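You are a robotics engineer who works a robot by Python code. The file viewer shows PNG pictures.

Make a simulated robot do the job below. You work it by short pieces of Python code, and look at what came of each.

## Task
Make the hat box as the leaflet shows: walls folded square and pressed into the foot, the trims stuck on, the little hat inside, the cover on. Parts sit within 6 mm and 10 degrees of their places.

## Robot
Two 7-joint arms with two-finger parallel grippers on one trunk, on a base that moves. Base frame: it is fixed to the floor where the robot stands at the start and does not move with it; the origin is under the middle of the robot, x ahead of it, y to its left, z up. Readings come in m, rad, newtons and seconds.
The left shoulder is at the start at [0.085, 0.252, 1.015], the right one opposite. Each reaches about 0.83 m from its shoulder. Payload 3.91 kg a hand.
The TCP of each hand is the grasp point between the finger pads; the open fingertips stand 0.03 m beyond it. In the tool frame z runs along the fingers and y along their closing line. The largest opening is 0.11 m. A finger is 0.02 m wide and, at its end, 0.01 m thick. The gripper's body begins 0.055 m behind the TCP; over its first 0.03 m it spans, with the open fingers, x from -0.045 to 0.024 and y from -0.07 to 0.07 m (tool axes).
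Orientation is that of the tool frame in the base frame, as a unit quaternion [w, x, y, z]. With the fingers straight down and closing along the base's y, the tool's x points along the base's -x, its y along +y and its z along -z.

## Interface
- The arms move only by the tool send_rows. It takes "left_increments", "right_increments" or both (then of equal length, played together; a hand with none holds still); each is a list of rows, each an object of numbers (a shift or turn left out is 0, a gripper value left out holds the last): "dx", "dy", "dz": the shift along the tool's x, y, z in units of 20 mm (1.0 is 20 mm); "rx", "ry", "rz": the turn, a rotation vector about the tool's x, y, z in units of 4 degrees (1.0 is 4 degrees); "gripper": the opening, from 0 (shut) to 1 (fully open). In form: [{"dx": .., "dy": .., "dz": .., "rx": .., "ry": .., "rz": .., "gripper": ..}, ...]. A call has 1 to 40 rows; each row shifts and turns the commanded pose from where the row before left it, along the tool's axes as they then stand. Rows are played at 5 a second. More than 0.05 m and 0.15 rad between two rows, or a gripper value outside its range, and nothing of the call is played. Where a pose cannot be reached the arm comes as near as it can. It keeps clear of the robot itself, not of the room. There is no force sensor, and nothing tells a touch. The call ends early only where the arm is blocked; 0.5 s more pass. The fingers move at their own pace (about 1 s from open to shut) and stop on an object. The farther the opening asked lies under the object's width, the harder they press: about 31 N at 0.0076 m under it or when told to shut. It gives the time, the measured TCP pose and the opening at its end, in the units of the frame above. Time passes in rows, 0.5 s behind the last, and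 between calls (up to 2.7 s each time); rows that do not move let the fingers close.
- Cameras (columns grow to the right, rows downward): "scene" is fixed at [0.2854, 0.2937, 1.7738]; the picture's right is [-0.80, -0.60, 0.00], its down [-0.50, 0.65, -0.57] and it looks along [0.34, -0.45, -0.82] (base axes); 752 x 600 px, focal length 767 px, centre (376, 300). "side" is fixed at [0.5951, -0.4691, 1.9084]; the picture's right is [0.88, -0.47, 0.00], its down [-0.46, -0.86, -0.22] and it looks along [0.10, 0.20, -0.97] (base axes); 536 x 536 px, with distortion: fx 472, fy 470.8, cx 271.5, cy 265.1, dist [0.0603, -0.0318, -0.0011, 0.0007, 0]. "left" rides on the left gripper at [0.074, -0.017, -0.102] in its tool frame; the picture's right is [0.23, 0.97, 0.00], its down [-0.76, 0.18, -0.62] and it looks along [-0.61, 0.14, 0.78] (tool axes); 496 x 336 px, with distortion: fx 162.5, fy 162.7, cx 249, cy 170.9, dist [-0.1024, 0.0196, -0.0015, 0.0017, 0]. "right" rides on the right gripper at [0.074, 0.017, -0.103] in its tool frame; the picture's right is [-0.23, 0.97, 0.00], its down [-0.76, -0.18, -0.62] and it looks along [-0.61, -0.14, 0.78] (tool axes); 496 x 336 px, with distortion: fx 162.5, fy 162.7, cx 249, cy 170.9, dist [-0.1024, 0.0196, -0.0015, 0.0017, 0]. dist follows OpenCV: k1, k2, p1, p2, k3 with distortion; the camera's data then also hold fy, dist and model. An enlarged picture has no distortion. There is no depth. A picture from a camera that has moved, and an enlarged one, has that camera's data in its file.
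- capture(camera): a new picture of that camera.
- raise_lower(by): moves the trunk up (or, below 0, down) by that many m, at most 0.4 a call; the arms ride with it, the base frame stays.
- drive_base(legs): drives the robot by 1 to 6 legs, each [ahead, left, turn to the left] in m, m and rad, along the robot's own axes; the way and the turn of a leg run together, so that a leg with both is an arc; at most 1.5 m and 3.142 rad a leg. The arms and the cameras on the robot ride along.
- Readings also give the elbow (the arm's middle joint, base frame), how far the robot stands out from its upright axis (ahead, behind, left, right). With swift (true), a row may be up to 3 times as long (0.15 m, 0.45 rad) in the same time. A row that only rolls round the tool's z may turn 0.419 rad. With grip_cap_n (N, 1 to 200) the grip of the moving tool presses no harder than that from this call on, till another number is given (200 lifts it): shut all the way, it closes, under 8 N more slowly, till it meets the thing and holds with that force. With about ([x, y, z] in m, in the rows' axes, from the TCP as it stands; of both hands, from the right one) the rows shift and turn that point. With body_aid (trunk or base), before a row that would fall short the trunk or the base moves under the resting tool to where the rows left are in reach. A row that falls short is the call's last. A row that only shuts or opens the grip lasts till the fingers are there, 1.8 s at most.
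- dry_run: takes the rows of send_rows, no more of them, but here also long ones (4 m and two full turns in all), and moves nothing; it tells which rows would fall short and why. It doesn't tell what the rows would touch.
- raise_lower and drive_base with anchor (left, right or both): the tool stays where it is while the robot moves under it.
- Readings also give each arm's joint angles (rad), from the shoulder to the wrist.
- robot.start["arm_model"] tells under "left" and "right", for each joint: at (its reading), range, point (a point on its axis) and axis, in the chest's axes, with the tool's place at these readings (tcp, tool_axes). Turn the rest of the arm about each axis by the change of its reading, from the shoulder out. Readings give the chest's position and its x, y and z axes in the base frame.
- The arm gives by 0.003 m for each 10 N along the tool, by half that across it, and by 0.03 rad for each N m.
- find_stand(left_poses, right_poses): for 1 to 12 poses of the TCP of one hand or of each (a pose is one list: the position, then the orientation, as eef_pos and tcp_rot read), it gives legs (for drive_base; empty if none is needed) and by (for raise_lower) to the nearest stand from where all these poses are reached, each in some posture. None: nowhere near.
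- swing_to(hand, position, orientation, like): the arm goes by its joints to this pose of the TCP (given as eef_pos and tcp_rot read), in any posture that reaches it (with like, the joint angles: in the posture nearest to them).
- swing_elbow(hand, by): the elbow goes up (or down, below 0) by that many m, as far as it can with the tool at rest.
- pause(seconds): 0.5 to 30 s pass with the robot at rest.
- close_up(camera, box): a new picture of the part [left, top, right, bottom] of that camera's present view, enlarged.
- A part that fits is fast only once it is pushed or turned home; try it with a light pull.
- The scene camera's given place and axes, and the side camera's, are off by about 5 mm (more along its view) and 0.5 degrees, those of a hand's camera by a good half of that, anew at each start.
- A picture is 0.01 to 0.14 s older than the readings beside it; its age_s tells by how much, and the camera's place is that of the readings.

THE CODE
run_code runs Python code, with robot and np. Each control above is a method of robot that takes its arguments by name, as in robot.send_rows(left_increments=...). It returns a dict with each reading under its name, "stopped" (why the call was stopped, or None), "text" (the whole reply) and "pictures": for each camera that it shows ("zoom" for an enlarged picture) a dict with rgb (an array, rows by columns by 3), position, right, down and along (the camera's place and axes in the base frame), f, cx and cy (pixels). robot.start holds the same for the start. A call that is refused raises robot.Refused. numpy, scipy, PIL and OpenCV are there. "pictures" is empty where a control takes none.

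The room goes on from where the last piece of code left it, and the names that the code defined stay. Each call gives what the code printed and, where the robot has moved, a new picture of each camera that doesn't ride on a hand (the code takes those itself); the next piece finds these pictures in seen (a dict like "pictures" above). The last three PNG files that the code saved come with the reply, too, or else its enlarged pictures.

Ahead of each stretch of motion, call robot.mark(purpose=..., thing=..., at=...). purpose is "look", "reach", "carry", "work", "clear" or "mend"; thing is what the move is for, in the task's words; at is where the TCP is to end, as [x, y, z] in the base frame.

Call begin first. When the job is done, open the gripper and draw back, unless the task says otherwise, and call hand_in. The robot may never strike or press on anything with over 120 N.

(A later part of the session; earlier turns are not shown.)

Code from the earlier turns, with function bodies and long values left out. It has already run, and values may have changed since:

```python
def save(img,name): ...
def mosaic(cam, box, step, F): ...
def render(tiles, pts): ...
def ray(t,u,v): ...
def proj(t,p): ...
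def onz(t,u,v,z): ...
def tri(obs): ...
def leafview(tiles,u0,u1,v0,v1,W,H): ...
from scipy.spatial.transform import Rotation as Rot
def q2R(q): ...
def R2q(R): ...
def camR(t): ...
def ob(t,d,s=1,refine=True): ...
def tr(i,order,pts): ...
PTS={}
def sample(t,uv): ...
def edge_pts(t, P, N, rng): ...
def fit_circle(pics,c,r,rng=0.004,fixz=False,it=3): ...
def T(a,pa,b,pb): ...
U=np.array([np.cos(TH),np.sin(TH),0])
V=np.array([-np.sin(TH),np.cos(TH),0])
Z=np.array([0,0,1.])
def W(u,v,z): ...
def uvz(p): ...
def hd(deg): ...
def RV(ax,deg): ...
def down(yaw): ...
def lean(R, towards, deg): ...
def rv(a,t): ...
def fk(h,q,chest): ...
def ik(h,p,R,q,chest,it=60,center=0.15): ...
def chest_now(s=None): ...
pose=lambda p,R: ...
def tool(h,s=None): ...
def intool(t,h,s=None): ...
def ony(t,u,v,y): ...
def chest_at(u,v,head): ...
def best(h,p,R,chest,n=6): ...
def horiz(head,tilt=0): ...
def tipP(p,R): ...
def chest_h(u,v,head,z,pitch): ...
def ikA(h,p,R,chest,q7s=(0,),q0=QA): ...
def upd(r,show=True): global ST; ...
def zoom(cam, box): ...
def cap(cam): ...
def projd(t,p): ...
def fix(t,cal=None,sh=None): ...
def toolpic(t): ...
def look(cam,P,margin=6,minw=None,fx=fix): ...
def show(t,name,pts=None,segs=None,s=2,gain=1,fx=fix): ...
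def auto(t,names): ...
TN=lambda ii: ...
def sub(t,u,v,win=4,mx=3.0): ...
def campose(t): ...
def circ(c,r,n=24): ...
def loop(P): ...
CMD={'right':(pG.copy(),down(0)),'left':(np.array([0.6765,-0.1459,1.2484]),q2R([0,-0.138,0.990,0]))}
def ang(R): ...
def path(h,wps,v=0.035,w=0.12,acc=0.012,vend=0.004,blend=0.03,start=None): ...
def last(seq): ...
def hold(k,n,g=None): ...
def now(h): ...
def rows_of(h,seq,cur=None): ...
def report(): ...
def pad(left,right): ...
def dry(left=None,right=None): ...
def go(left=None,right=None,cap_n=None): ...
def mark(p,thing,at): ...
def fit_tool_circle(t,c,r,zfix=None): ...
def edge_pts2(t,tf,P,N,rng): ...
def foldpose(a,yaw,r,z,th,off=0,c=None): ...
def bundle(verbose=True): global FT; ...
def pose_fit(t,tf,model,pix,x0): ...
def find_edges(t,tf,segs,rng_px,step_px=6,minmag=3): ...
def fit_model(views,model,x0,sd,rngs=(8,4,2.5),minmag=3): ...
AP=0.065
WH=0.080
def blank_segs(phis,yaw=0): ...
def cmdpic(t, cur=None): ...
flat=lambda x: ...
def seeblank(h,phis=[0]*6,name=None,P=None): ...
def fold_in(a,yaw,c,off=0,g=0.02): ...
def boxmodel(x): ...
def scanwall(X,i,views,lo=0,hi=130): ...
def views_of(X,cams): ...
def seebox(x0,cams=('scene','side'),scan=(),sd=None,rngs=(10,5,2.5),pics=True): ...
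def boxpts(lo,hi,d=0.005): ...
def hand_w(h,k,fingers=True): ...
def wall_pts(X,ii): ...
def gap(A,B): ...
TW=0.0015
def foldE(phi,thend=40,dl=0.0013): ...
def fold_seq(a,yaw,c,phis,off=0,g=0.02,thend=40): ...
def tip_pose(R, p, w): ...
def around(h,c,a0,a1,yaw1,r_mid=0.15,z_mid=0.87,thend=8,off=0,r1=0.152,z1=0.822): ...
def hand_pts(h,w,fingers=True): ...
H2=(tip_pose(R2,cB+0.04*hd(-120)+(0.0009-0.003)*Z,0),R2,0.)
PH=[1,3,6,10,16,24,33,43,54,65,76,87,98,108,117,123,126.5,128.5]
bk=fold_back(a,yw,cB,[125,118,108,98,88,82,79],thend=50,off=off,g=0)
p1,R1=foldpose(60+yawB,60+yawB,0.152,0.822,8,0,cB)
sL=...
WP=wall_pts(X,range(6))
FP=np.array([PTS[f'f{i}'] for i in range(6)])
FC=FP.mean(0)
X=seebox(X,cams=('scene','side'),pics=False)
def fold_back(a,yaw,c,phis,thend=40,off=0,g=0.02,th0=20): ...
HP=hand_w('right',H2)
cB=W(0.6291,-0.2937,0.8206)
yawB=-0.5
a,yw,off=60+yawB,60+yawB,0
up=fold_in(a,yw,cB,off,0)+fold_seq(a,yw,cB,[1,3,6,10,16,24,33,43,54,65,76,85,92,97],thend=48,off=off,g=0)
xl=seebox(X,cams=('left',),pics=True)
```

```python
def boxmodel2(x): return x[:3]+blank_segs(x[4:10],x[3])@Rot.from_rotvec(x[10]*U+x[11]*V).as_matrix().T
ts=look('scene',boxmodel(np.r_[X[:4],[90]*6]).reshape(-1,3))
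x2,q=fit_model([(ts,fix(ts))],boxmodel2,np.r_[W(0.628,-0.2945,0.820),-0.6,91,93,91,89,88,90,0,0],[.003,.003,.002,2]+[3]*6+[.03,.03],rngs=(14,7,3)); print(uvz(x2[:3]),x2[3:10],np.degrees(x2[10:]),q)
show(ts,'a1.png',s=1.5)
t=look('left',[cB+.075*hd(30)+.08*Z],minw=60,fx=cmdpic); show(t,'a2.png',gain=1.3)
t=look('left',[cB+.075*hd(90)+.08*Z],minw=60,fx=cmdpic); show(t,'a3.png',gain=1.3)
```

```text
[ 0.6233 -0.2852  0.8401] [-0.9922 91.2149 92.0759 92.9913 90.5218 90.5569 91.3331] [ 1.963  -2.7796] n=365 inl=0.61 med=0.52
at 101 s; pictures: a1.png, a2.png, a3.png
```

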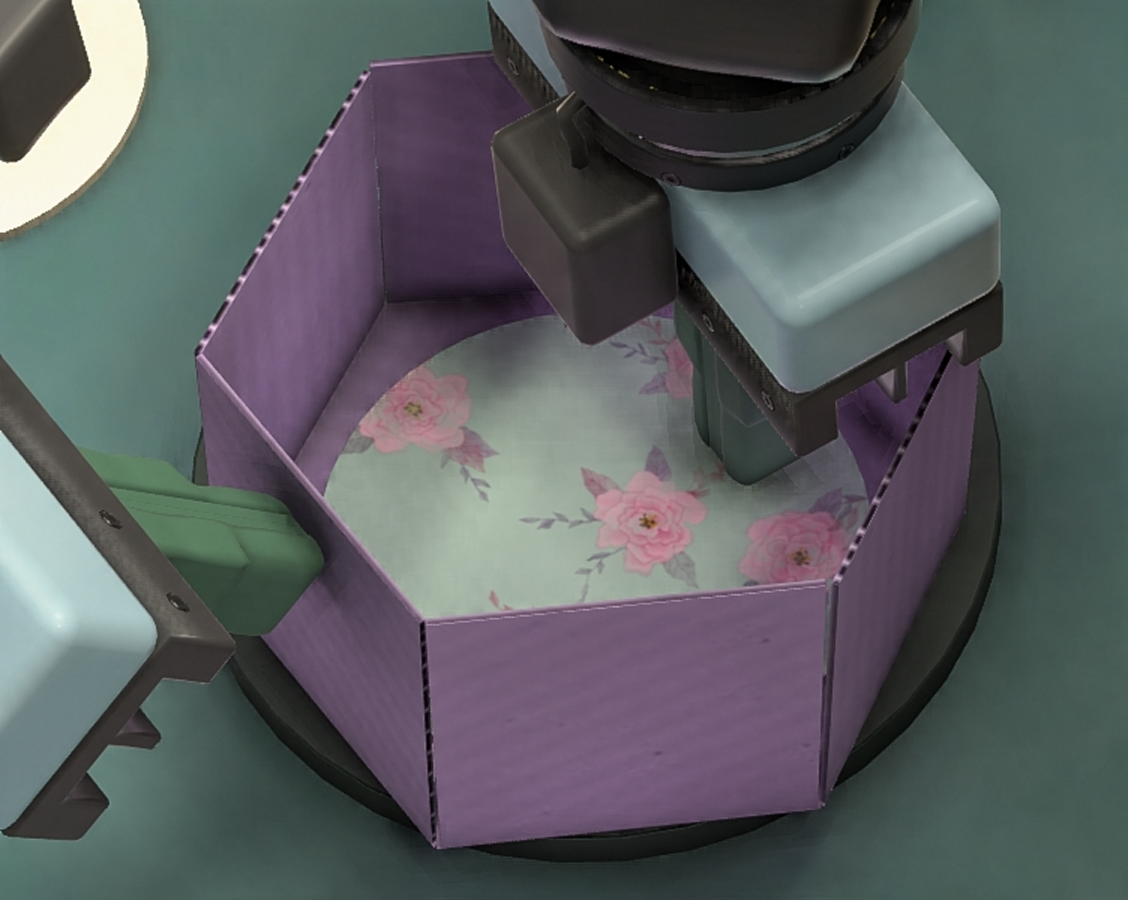

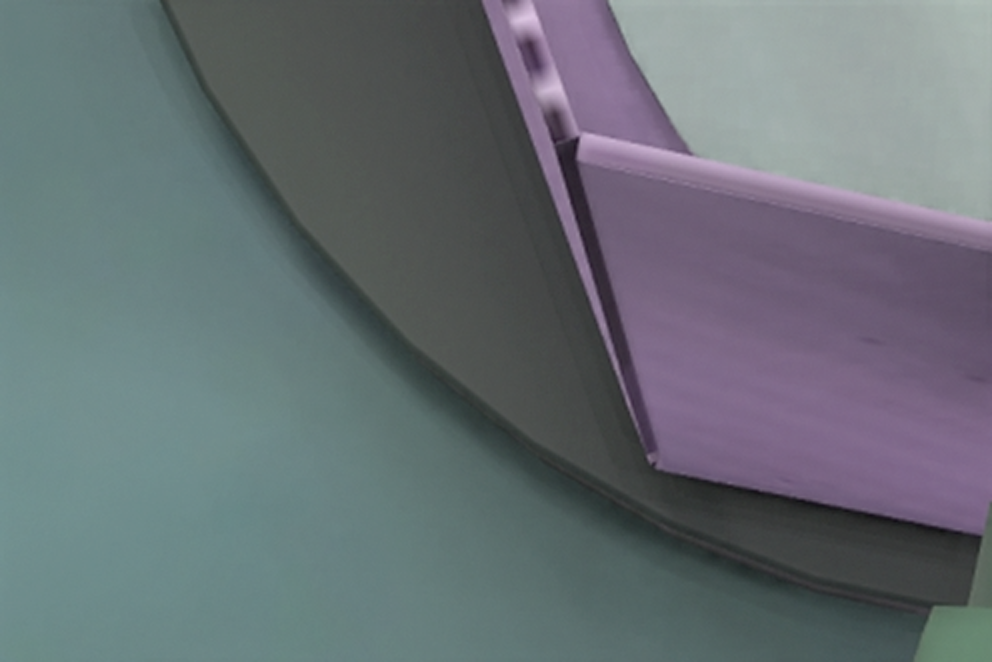

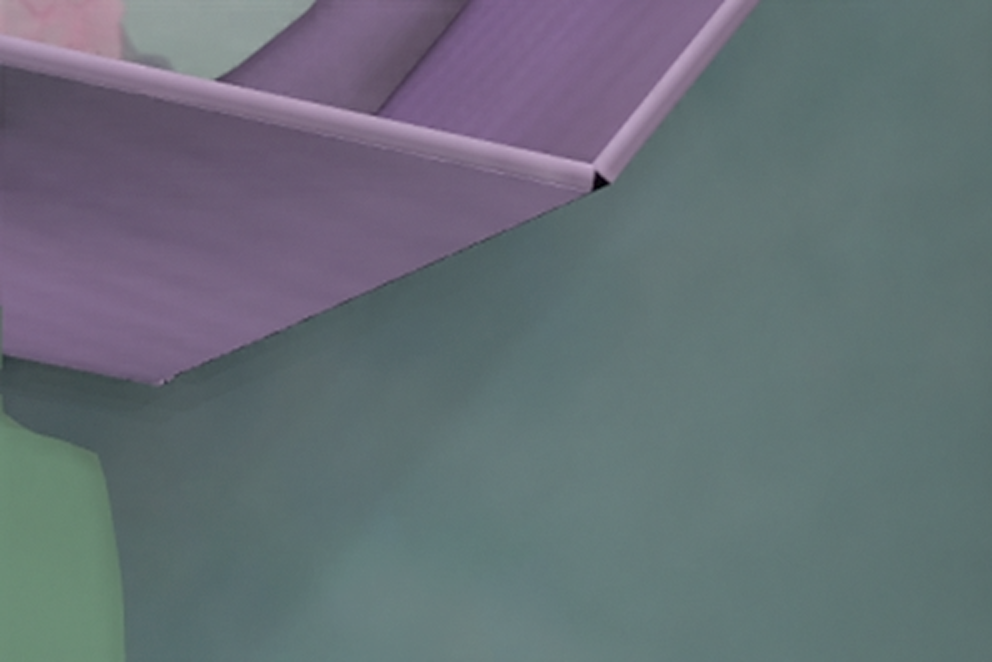

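```python
cB=W(0.6281,-0.2932,0.8200)
def flatfold(ph,th,a=60+yawB,gapw=0.0):
    f=np.radians(ph); d=np.array([np.cos(f),np.sin(f)]); n=np.array([np.sin(f),-np.cos(f)]); t=np.radians(th)
    e2=0.02*np.array([np.cos(t),-np.sin(t)])
    r,z=np.array([AP,0])+(WH-0.008)*d+(TW+gapw+max(0,-(e2@n)))*n
    return (*foldpose(a,a,r,cB[2]+z,th,0,cB),0.0)
R3=down(60+yawB); H3=(tip_pose(R3,cB+0.012*hd(60)+(0.0009-0.002)*Z,0.09),R3,0.09)
H3t=(H3[0]+0.002*Z,R3,0.09); HP=hand_w('right',H3t)
for th in (55,60,65):
    seq=[flatfold(p,th) for p in (50,70,85,95,105,115,122,128)]
    print(th,[gap(HP,hand_w('left',k)) for k in seq],[round(hand_w('left',k)[:,2].min(),3) for k in seq][::3],[(lambda o:(round(float(o[0]),2)))(ikA('left',k[0],k[1],chest_now(),(-1.3,))) for k in seq][::3])
print([gap(HP,wall_pts(np.r_[cB,yawB,90,p,90,90,90,90],[1])) for p in (90,100,110,125)])
```

```text
55 [64, 39, 21, 13, 7, 4, 3, 3] [np.float64(0.858), np.float64(0.875), np.float64(0.865)] [0.55, 0.65, 0.71]
60 [64, 39, 21, 14, 9, 6, 6, 6] [np.float64(0.857), np.float64(0.875), np.float64(0.865)] [0.52, 0.62, 0.69]
65 [64, 39, 21, 14, 10, 8, 8, 9] [np.float64(0.856), np.float64(0.874), np.float64(0.865)] [0.49, 0.59, 0.66]
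[10, 7, 11, 8]
at 101 s; pictures: none, as the robot has not moved
```

```python
H3=(tip_pose(R3,cB+0.009*hd(60)+(0.0009-0.002)*Z,0.09),R3,0.092)
bkL=[flatfold(p,t) for p,t in ((93,37),(88,40),(81,45),(74,50),(66,55),(58,60),(52,63),(48,65))]
mark('mend','last wall, caught on its neighbours',bkL[-1][0])
pr=CMD['right'][0]
mvR=path('right',[(pr+0.009*Z,None,0.0),(H3[0]+0.009*Z,R3,0.055),(H3[0]+0.0008*Z,R3,0.058)],v=0.014,acc=0.008,vend=0.002,blend=0.005)
spread=[(H3[0]+0.0008*Z,R3,g) for g in (0.058,0.066,0.074,0.082,0.088)]+[H3]
fl=[flatfold(p,65) for p in (54,62,72,82,89,95,102,110,118,124,128)]
n1=len(bkL); n2=len(mvR)+len(spread)
dry(left=bkL+hold(bkL[-1],n2)+fl,right=hold(now('right'),n1)+mvR+spread)
go(left=bkL)
X=np.r_[W(0.6281,-0.2941,0.8191),-0.6,90.6,57,91,89,88,90]
X=seebox(X,scan=(1,),cams=('scene','side'),pics=False)
xl=seebox(X,cams=('left',),pics=True)
```

```text
every row is in reach
["left joints allow a turn about the tool's z of: [1.222, -5.411]"]
t 102.7 rows 8 chest z 1.2133
left uvz [ 0.7021 -0.1677  0.8761] err mm [-1.9 -0.2 -0.5] fk [-1.6  0.6 -2.3] rot [-0.2 -0.1  0. ] grip 0.0 q [ 1.31  0.66 -1.37  1.18 -0.78  1.44 -1.86]
right uvz [ 0.6076 -0.3282  0.8477] err mm [-1.  -1.6  3.2] fk [-1.1 -1.3  1.1] rot [ 0.3 -0.  -0.1] grip 0.0 q [ 1.92  0.1  -2.13  1.81 -1.68  1.03 -2.38]
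('scene', 'side') box [ 0.6281 -0.2945  0.819 ] yaw -0.6 walls [90.5 57.3 90.5 88.9 87.7 90.3] n=613 inl=0.69 med=0.27
('left',) box [ 0.6315 -0.2897  0.8221] yaw -0.1 walls [91.3 58.4 92.  91.9 86.7 91.2] n=294 inl=0.62 med=0.48
at 103 s; pictures: scene, side, a1.png
```

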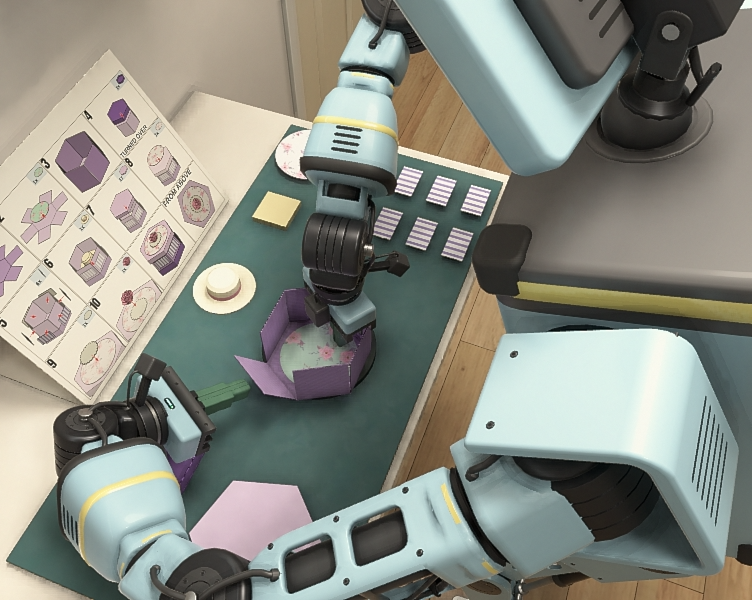

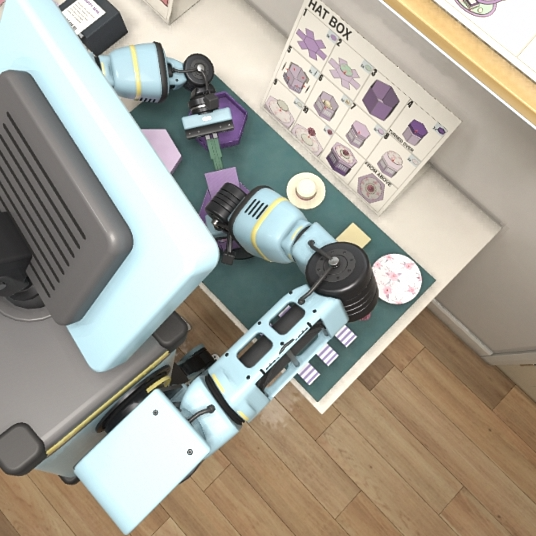

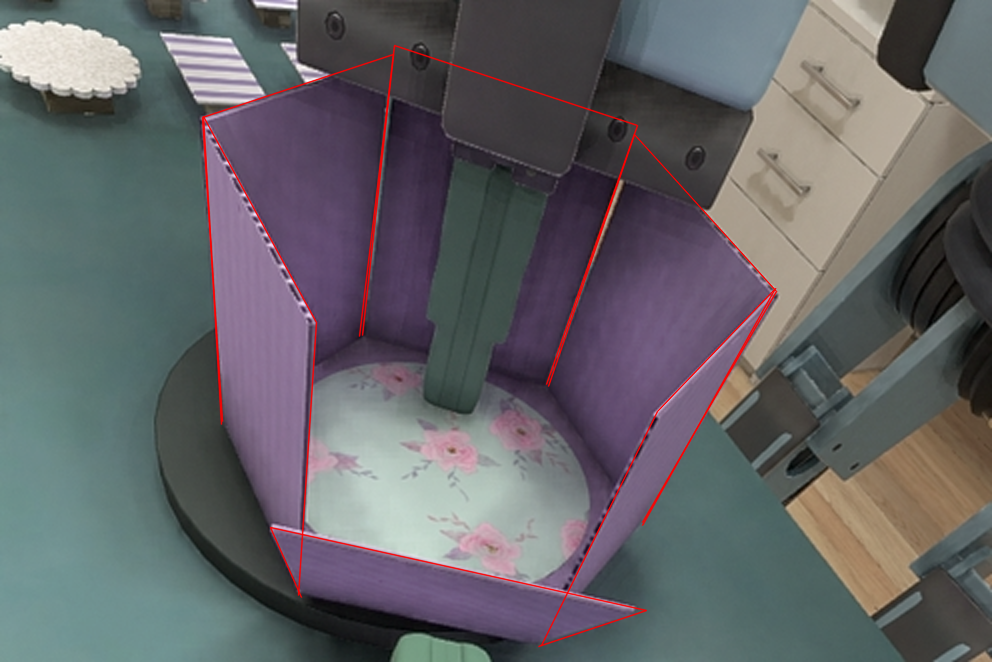

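```python
mark('mend','neighbouring walls, held apart',H3[0])
go(right=mvR+spread[:-1]+[(H3[0],R3,0.088)]*2)
X=seebox(X,scan=(0,2),cams=('scene','side'),pics=True)
t=look('left',boxmodel(X).reshape(-1,3),fx=cmdpic,margin=15); show(t,'a3.png',gain=1.2)
```

```text
["right joints allow a turn about the tool's z of: [5.585, -0.349]"]
t 105.7 rows 14 chest z 1.2137
left uvz [ 0.7021 -0.1677  0.8761] err mm [-2.  -0.2 -0.4] fk [-1.6  0.8 -1.7] rot [-0. -0.  0.] grip 0.0 q [ 1.31  0.66 -1.37  1.18 -0.78  1.44 -1.86]
right uvz [ 0.6326 -0.2854  0.8489] err mm [0.1 0.4 2.1] fk [-0.3  1.1  0.2] rot [0.  0.  0.2] grip 0.0879 q [ 1.89 -0.02 -2.09  1.6  -1.59  1.05 -2.56]
('scene', 'side') box [ 0.6293 -0.2948  0.8189] yaw -0.7 walls [90.3 57.3 90.3 89.1 88.5 90.1] n=481 inl=0.58 med=0.45
at 106 s; pictures: scene, side, a1.png, a2.png, a3.png
```

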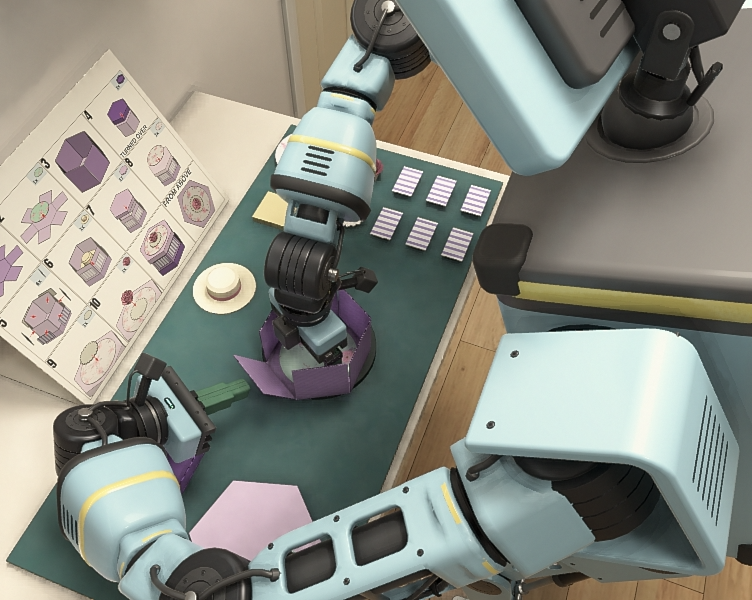

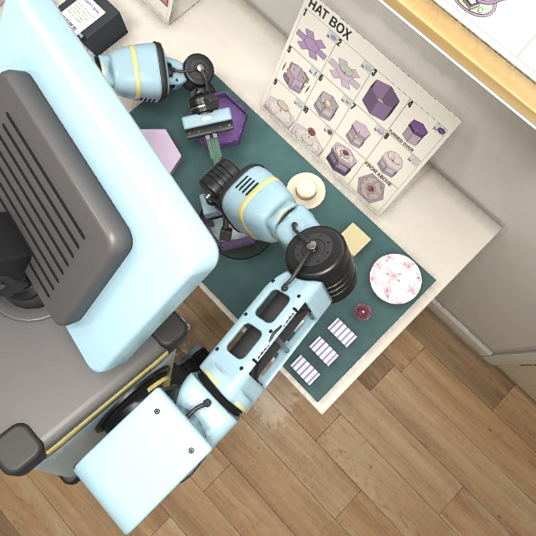

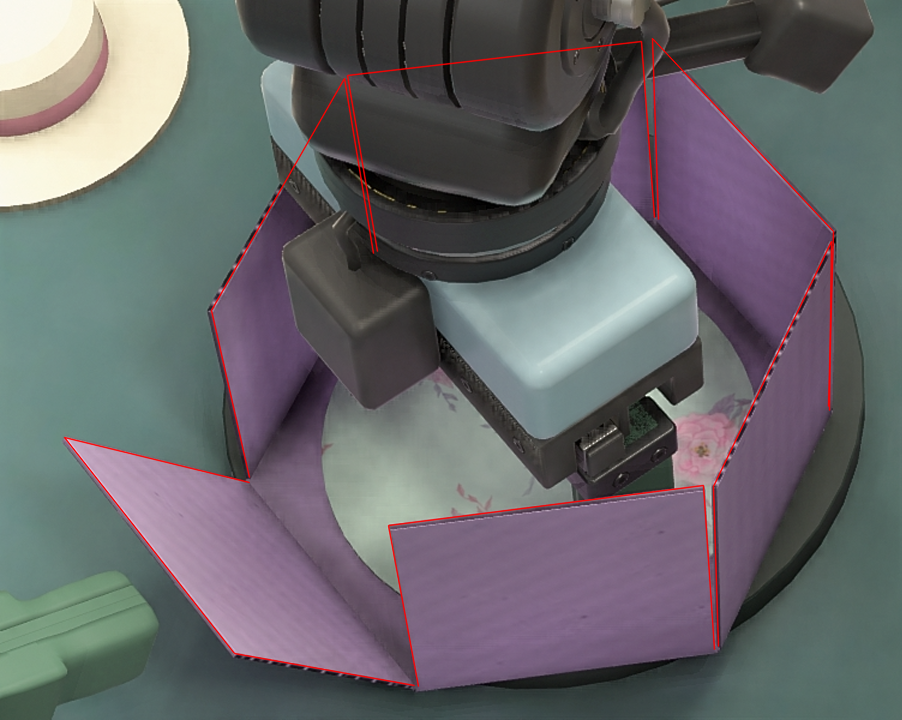

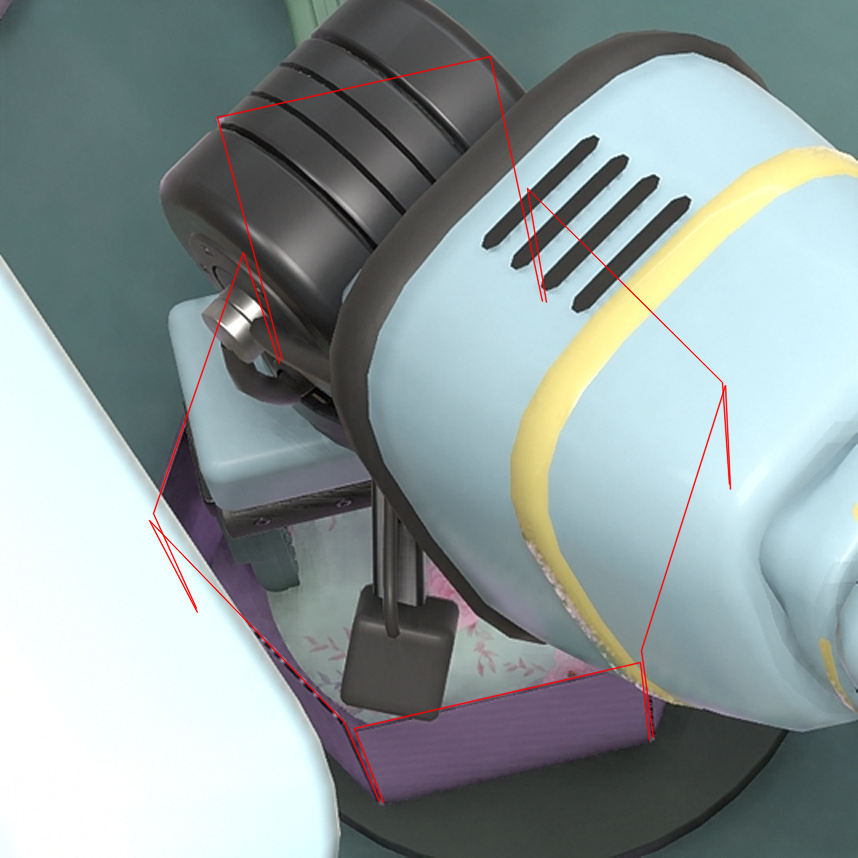

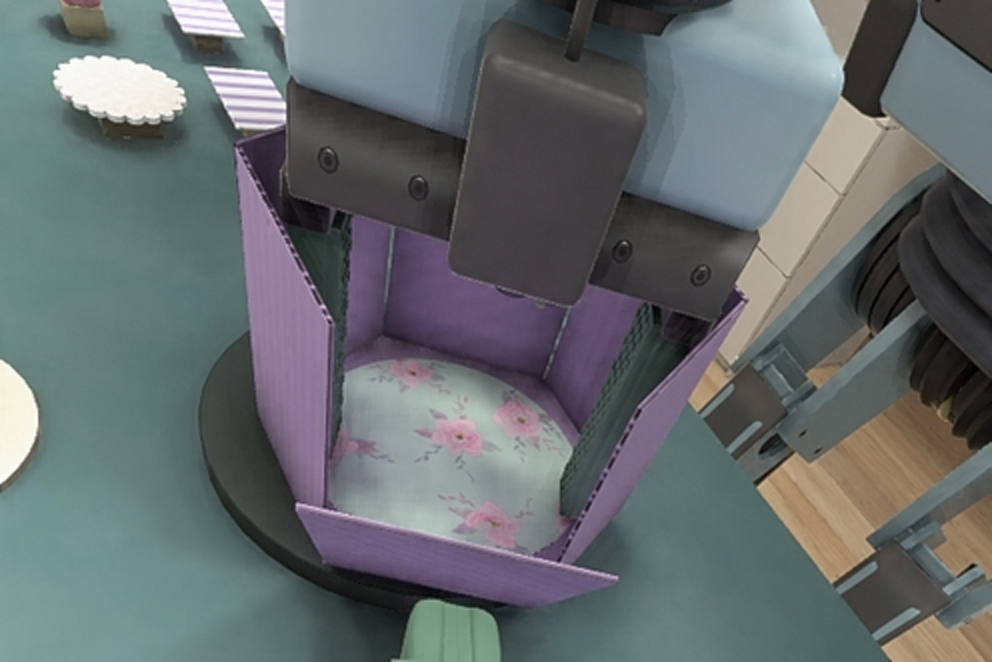

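```python
go(right=[(H3[0],R3,g) for g in (0.094,0.100,0.102)])
X=seebox(X,scan=(0,2),cams=('scene',),pics=True,sd=[.001,.001,.0003,1]+[3]*6)
t=look('left',boxmodel(X).reshape(-1,3),fx=cmdpic,margin=15); show(t,'a3.png',gain=1.2)
```

```text
["right joints allow a turn about the tool's z of: [5.585, -0.349]"]
t 106.9 rows 3 chest z 1.2136
left uvz [ 0.7021 -0.1677  0.8761] err mm [-1.8 -0.2 -0.6] fk [-1.4  0.9 -2. ] rot [-0.1 -0.1 -0.1] grip 0.0 q [ 1.31  0.66 -1.37  1.18 -0.78  1.44 -1.86]
right uvz [ 0.6326 -0.2854  0.8489] err mm [0.  0.6 2.1] fk [-0.3  1.2 -0. ] rot [-0.1 -0.   0.2] grip 0.1023 q [ 1.89 -0.02 -2.09  1.6  -1.59  1.05 -2.56]
('scene',) box [ 0.6265 -0.2897  0.8289] yaw -0.3 walls [85.9 57.7 82.9 89.1 89.5 92.4] n=395 inl=0.68 med=0.31
at 107 s; pictures: scene, side, a1.png, a3.png
```

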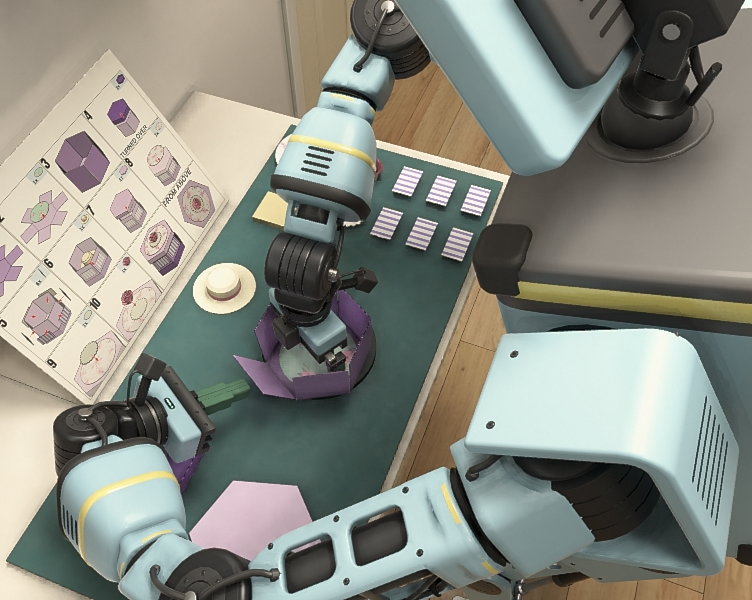

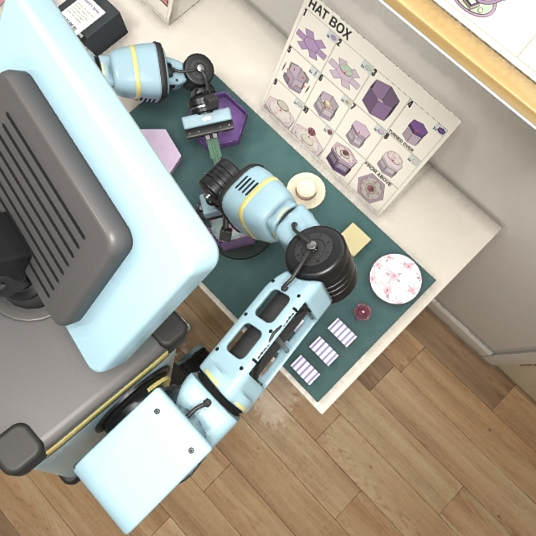

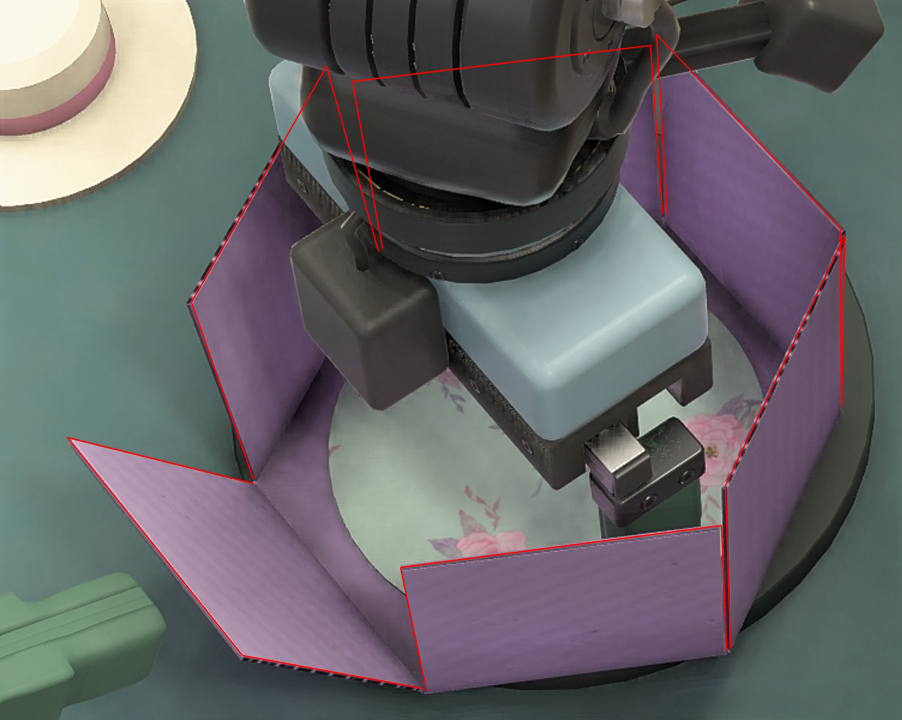

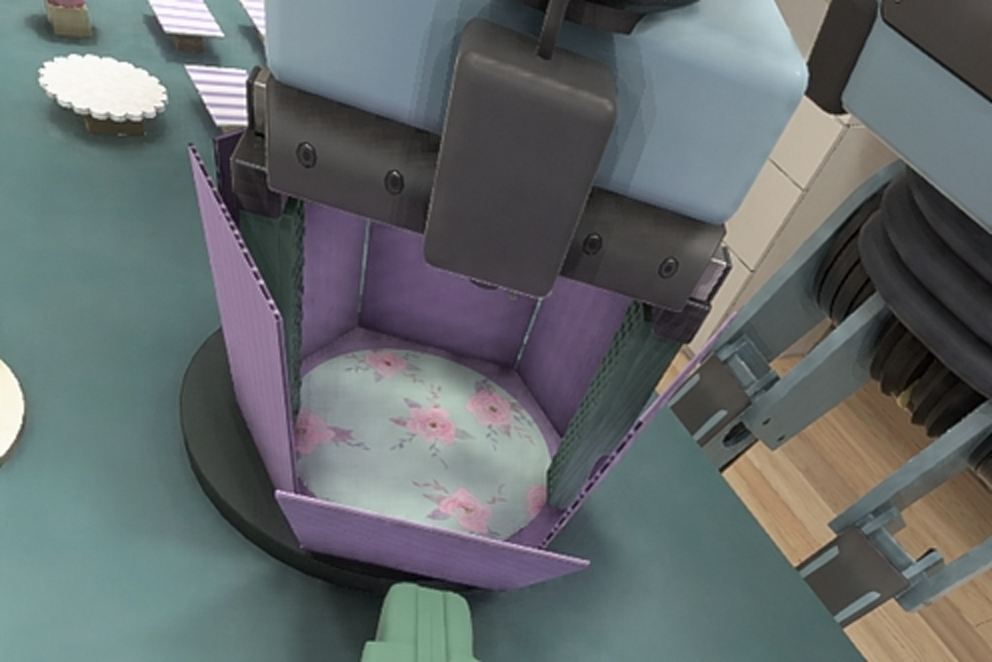

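```python
cB=W(0.6298,-0.2930,0.8208)
fl=[flatfold(p,65) for p in (53,60,69,79,88,96,105,113,120,125,127.5,128.5)]
mark('work','walls, folded up',fl[-1][0])
go(left=fl+hold(fl[-1],3),right=[(H3[0]-0.001*Z,R3,0.102)])
X=np.r_[W(0.6285,-0.2944,0.8191),-0.6,85,125,83,89,88,90]
X=seebox(X,scan=(1,),cams=('scene','side'),pics=False,sd=[.002,.002,.0003,1]+[3]*6)
t=look('left',boxmodel(X).reshape(-1,3),fx=cmdpic,margin=15); show(t,'a3.png',gain=1.2)
t=look('scene',boxmodel(X).reshape(-1,3)); show(t,'a1.png',segs=list(boxmodel(X)),s=1.3)
```

```text
["left joints allow a turn about the tool's z of: [1.396, -5.411]", "right joints allow a turn about the tool's z of: [5.585, -0.349]"]
t 110.0 rows 15 chest z 1.2136
left uvz [ 0.6584 -0.2444  0.8846] err mm [-0.7  1.2 -0.4] fk [-0.8  2.  -1.9] rot [-0.1 -0.1 -0.1] grip 0.0 q [ 1.28  0.65 -1.38  1.44 -0.84  1.23 -1.69]
right uvz [ 0.6326 -0.2854  0.8479] err mm [0.  0.5 3.1] fk [0.3 0.5 1. ] rot [ 0.  -0.1  0.2] grip 0.1024 q [ 1.89 -0.02 -2.09  1.6  -1.59  1.05 -2.56]
('scene', 'side') box [ 0.6286 -0.2931  0.8185] yaw -0.5 walls [ 84.4 101.3  84.6  89.5  87.8  88.9] n=408 inl=0.61 med=0.36
at 110 s; pictures: scene, side, a3.png, a1.png
```

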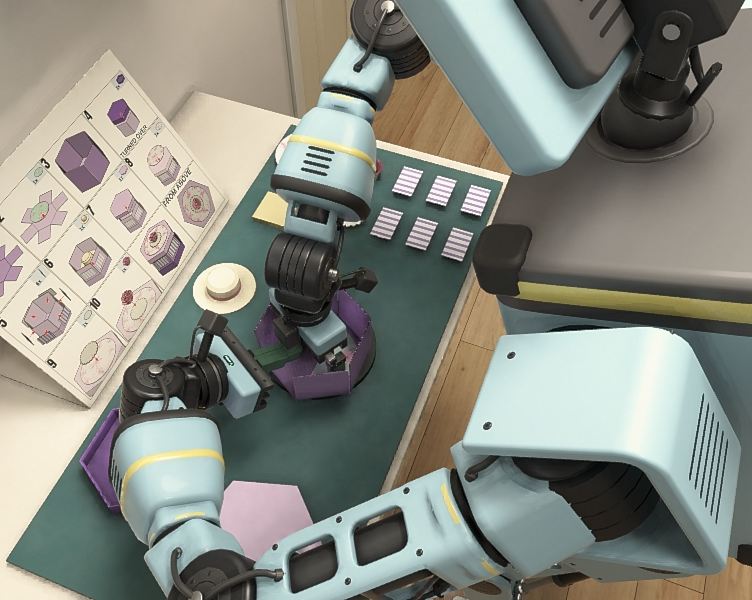

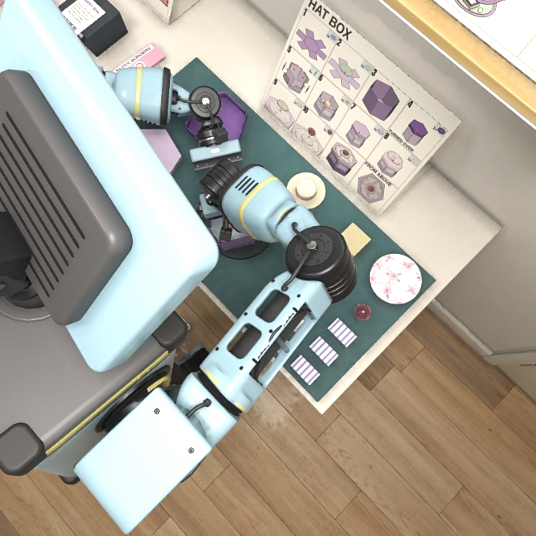

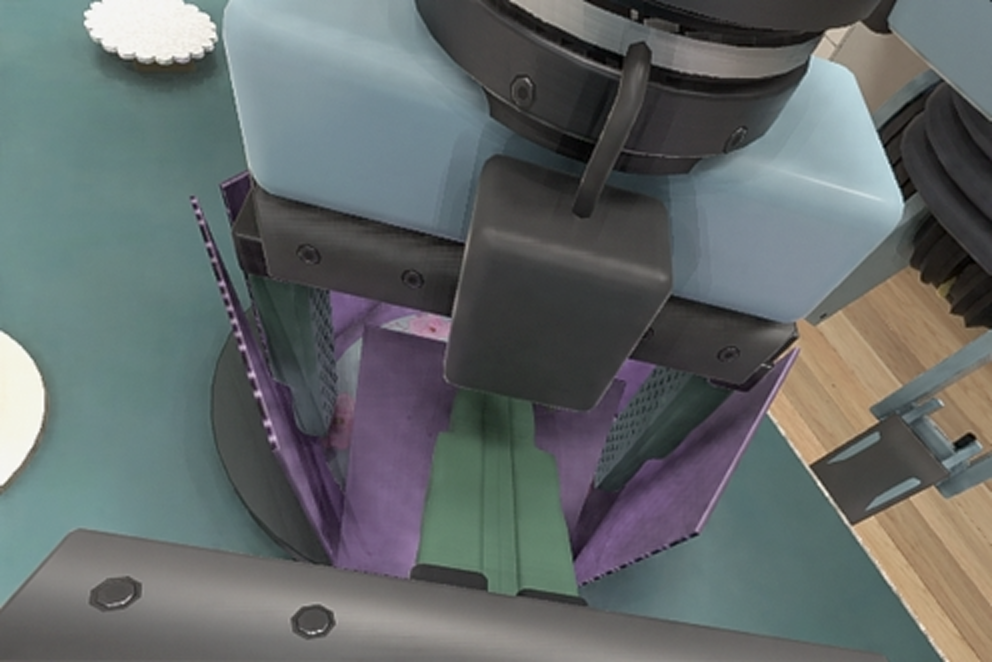

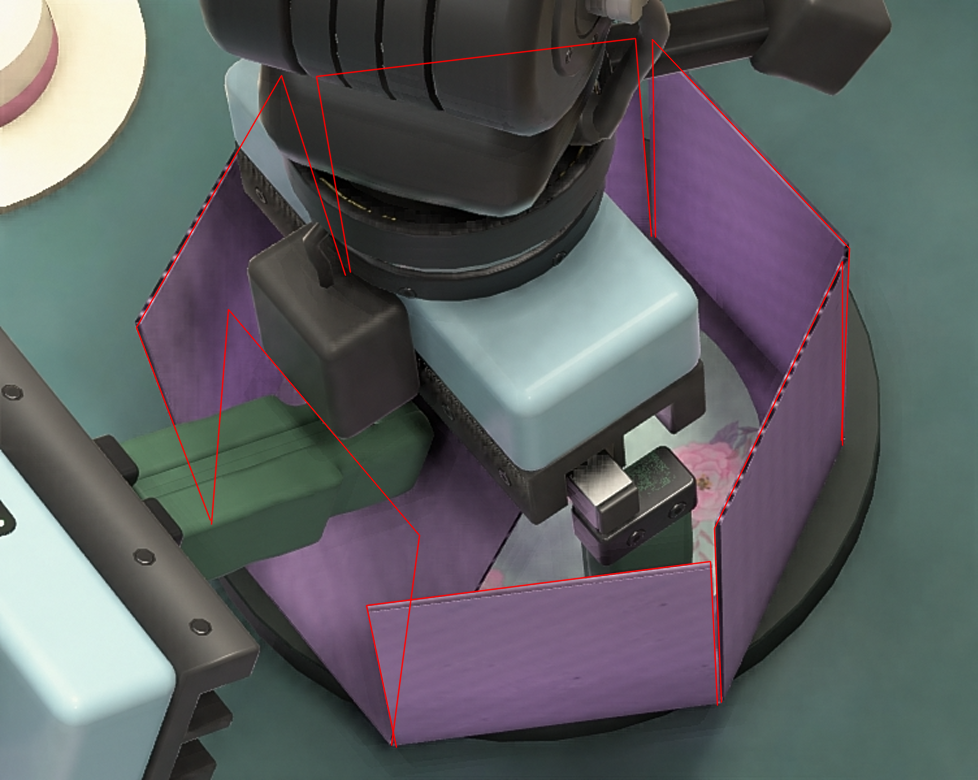

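```python
X[5]=125
X=seebox(X,cams=('scene',),pics=False,sd=[.0005,.0005,.0001,.5]+[3]*6,rngs=(8,4,2.5))
assert X[5]>123.5
bkL=[flatfold(p,65) for p in (125,118,108,98,89,82,77)]
go(left=hold(now('left'),7)+bkL,right=hold(now('right'),13)+[(CMD['right'][0],R3,g) for g in (0.094,0.084)])
X=np.r_[W(0.6285,-0.2944,0.8191),-0.6,90,90,90,89,88,90]
X=seebox(X,cams=('scene','side'),pics=False,sd=[.002,.002,.0003,1]+[3]*6)
t=look('left',boxmodel(X).reshape(-1,3),fx=cmdpic,margin=15); show(t,'a3.png',gain=1.2)
t=look('scene',boxmodel(X).reshape(-1,3)); show(t,'a1.png',segs=list(boxmodel(X)),s=1.3)
```

```text
('scene',) box [ 0.6288 -0.2933  0.8185] yaw -0.5 walls [ 84.5 125.   84.3  89.4  87.8  90.5] n=311 inl=0.66 med=0.28
["left joints allow a turn about the tool's z of: [1.396, -5.411]", "right joints allow a turn about the tool's z of: [5.585, -0.349]"]
t 113.7 rows 15 chest z 1.2129
left uvz [ 0.6877 -0.1947  0.8942] err mm [-1.6  0.4 -0.9] fk [-1.6  0.  -2.1] rot [-0. -0.  0.] grip 0.0 q [ 1.33  0.69 -1.37  1.32 -0.78  1.36 -1.77]
right uvz [ 0.6326 -0.2854  0.8479] err mm [0.1 0.4 3.1] fk [ 0.8 -0.2  1.5] rot [0.1 0.  0.2] grip 0.0837 q [ 1.89 -0.02 -2.09  1.6  -1.59  1.05 -2.56]
('scene', 'side') box [ 0.6294 -0.2935  0.8187] yaw -0.5 walls [88.5 90.7 91.5 88.6 87.8 89. ] n=418 inl=0.51 med=0.67
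at 114 s; pictures: scene, side, a3.png, a1.png
```

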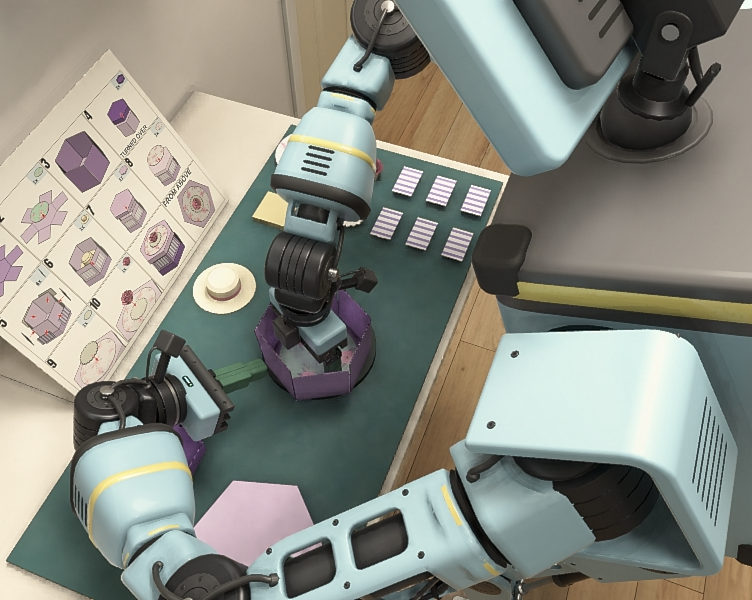

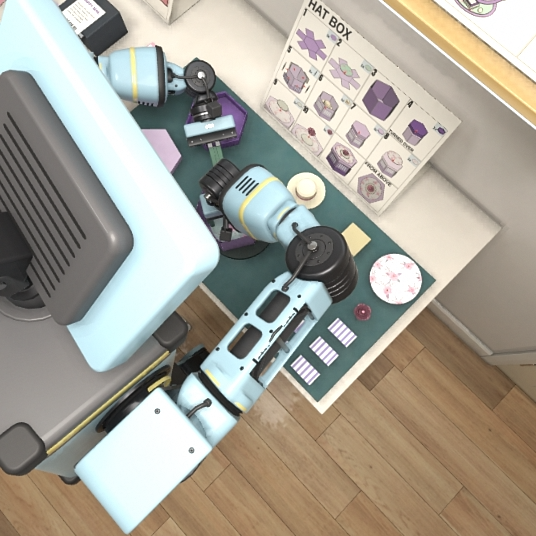

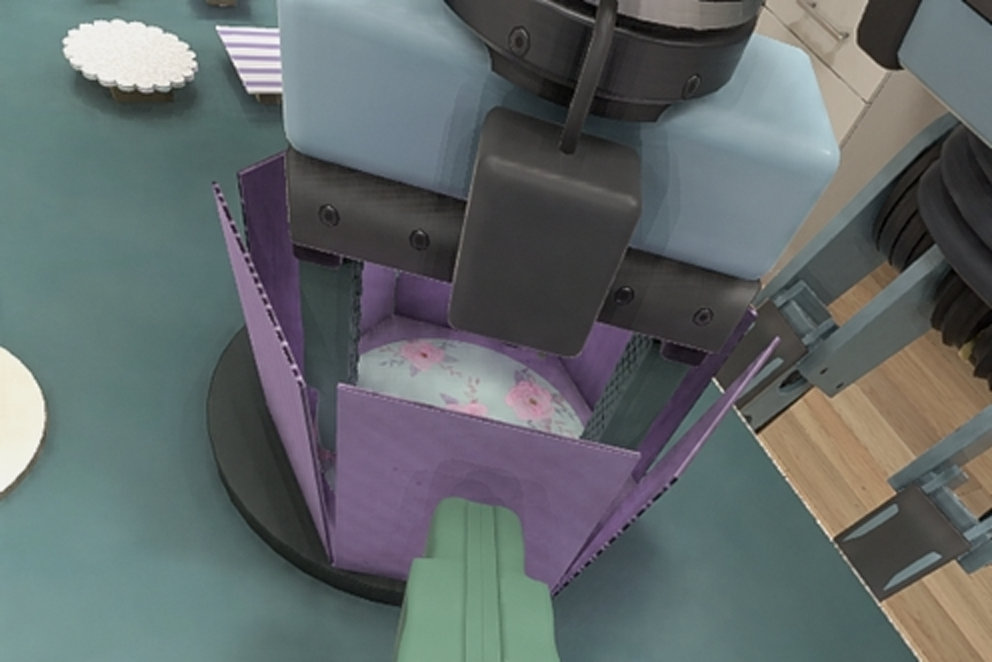

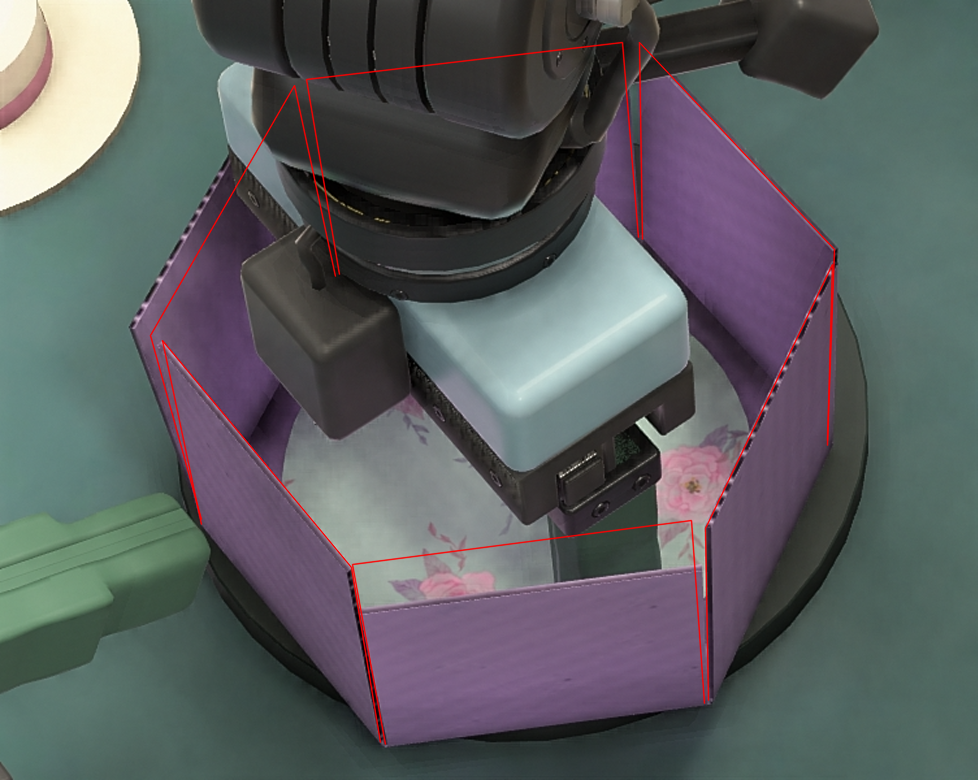

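```python
X=np.r_[W(0.6287,-0.2937,0.8191),-0.6,84.5,90.5,84.5,89,88,90]
X=seebox(X,cams=('scene','side'),pics=False,sd=[.002,.002,.0003,1]+[3]*6,rngs=(6,4,2.5))
cB=W(0.6300,-0.2937,0.8206)
Rn=CMD['left'][1]
TIPC=np.array([[sx*.01,sy*.01,.03] for sx in(1,-1) for sy in (1,-1)])
def nudge(a,ph,lat,hgt=0.068):
    n0=hd(a); f=np.radians(ph); d=np.cos(f)*n0+np.sin(f)*Z; n=np.sin(f)*n0-np.cos(f)*Z
    cs=TIPC@Rn.T; c=cs[(cs@n).argmin()]
    return cB+AP*n0+hgt*d+TW*n+lat*hd(a+90)-c
pl=CMD['left'][0]
a=yawB
s=path('left',[(nudge(a,76,0.052),),(nudge(a,78,0.022),),(nudge(a,91.8,0.022),)],v=0.018,acc=0.008,vend=0.0015,blend=0.005)
WP=wall_pts(X,range(6)); HP=hand_w('right',now('right'))
print([gap(hand_w('left',k),WP) for k in s],[gap(hand_w('left',k),HP) for k in s])
mark('mend','walls, set upright again',s[-1][0])
go(left=s)
X[4]=91
X=seebox(X,cams=('scene',),pics=False,sd=[.0005,.0005,.0001,.5]+[3]*6,rngs=(8,4,2.5))
go(left=path('left',[(nudge(a,80,0.026),)],v=0.01,acc=0.01,vend=0.005))
X[4]=88
X=seebox(X,cams=('scene',),scan=(0,),pics=True,sd=[.0005,.0005,.0001,.5]+[3]*6,rngs=(8,4,2.5))
t=look('left',boxmodel(X).reshape(-1,3),fx=cmdpic,margin=15); show(t,'a3.png',gain=1.2)
```

```text
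('scene', 'side') box [ 0.6285 -0.293   0.8184] yaw -0.6 walls [84.5 90.8 84.5 89.3 87.7 89.7] n=448 inl=0.59 med=0.49
[20, 20, 18, 19, 13, 11, 2, 1] [33, 33, 35, 40, 42, 34, 27, 23]
["left joints allow a turn about the tool's z of: [1.396, -5.236]"]
t 115.8 rows 8 chest z 1.2129
left uvz [ 0.7191 -0.2503  0.8922] err mm [-0.5  0.8  0.6] fk [-0.7 -0.2 -0.6] rot [-0.1 -0.   0.1] grip 0.0 q [ 1.36  0.5  -1.36  1.14 -0.8   1.37 -1.75]
right uvz [ 0.6326 -0.2854  0.8479] err mm [0.1 0.4 3.1] fk [ 0.8 -0.2  1.5] rot [0.1 0.  0.2] grip 0.084 q [ 1.89 -0.02 -2.09  1.6  -1.59  1.05 -2.56]
('scene',) box [ 0.6252 -0.2872  0.8287] yaw -0.1 walls [90.  90.9 84.8 89.8 88.4 91.3] n=362 inl=0.60 med=0.43
["left joints allow a turn about the tool's z of: [1.222, -5.236]"]
t 116.6 rows 2 chest z 1.2129
left uvz [ 0.7331 -0.2464  0.8909] err mm [ 0.1 -0.1  1. ] fk [-0.8 -0.7 -0.5] rot [-0.   0.  -0.2] grip 0.0 q [ 1.37  0.46 -1.36  1.05 -0.8   1.42 -1.78]
right uvz [ 0.6326 -0.2854  0.8479] err mm [0.1 0.4 3.1] fk [ 0.9 -0.1  1.5] rot [0.1 0.  0.2] grip 0.084 q [ 1.89 -0.02 -2.09  1.6  -1.59  1.05 -2.56]
('scene',) box [ 0.6253 -0.2874  0.8287] yaw -0.1 walls [89.9 90.8 84.6 89.9 88.4 92. ] n=362 inl=0.62 med=0.41
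at 117 s; pictures: scene, side, a1.png, a3.png
```

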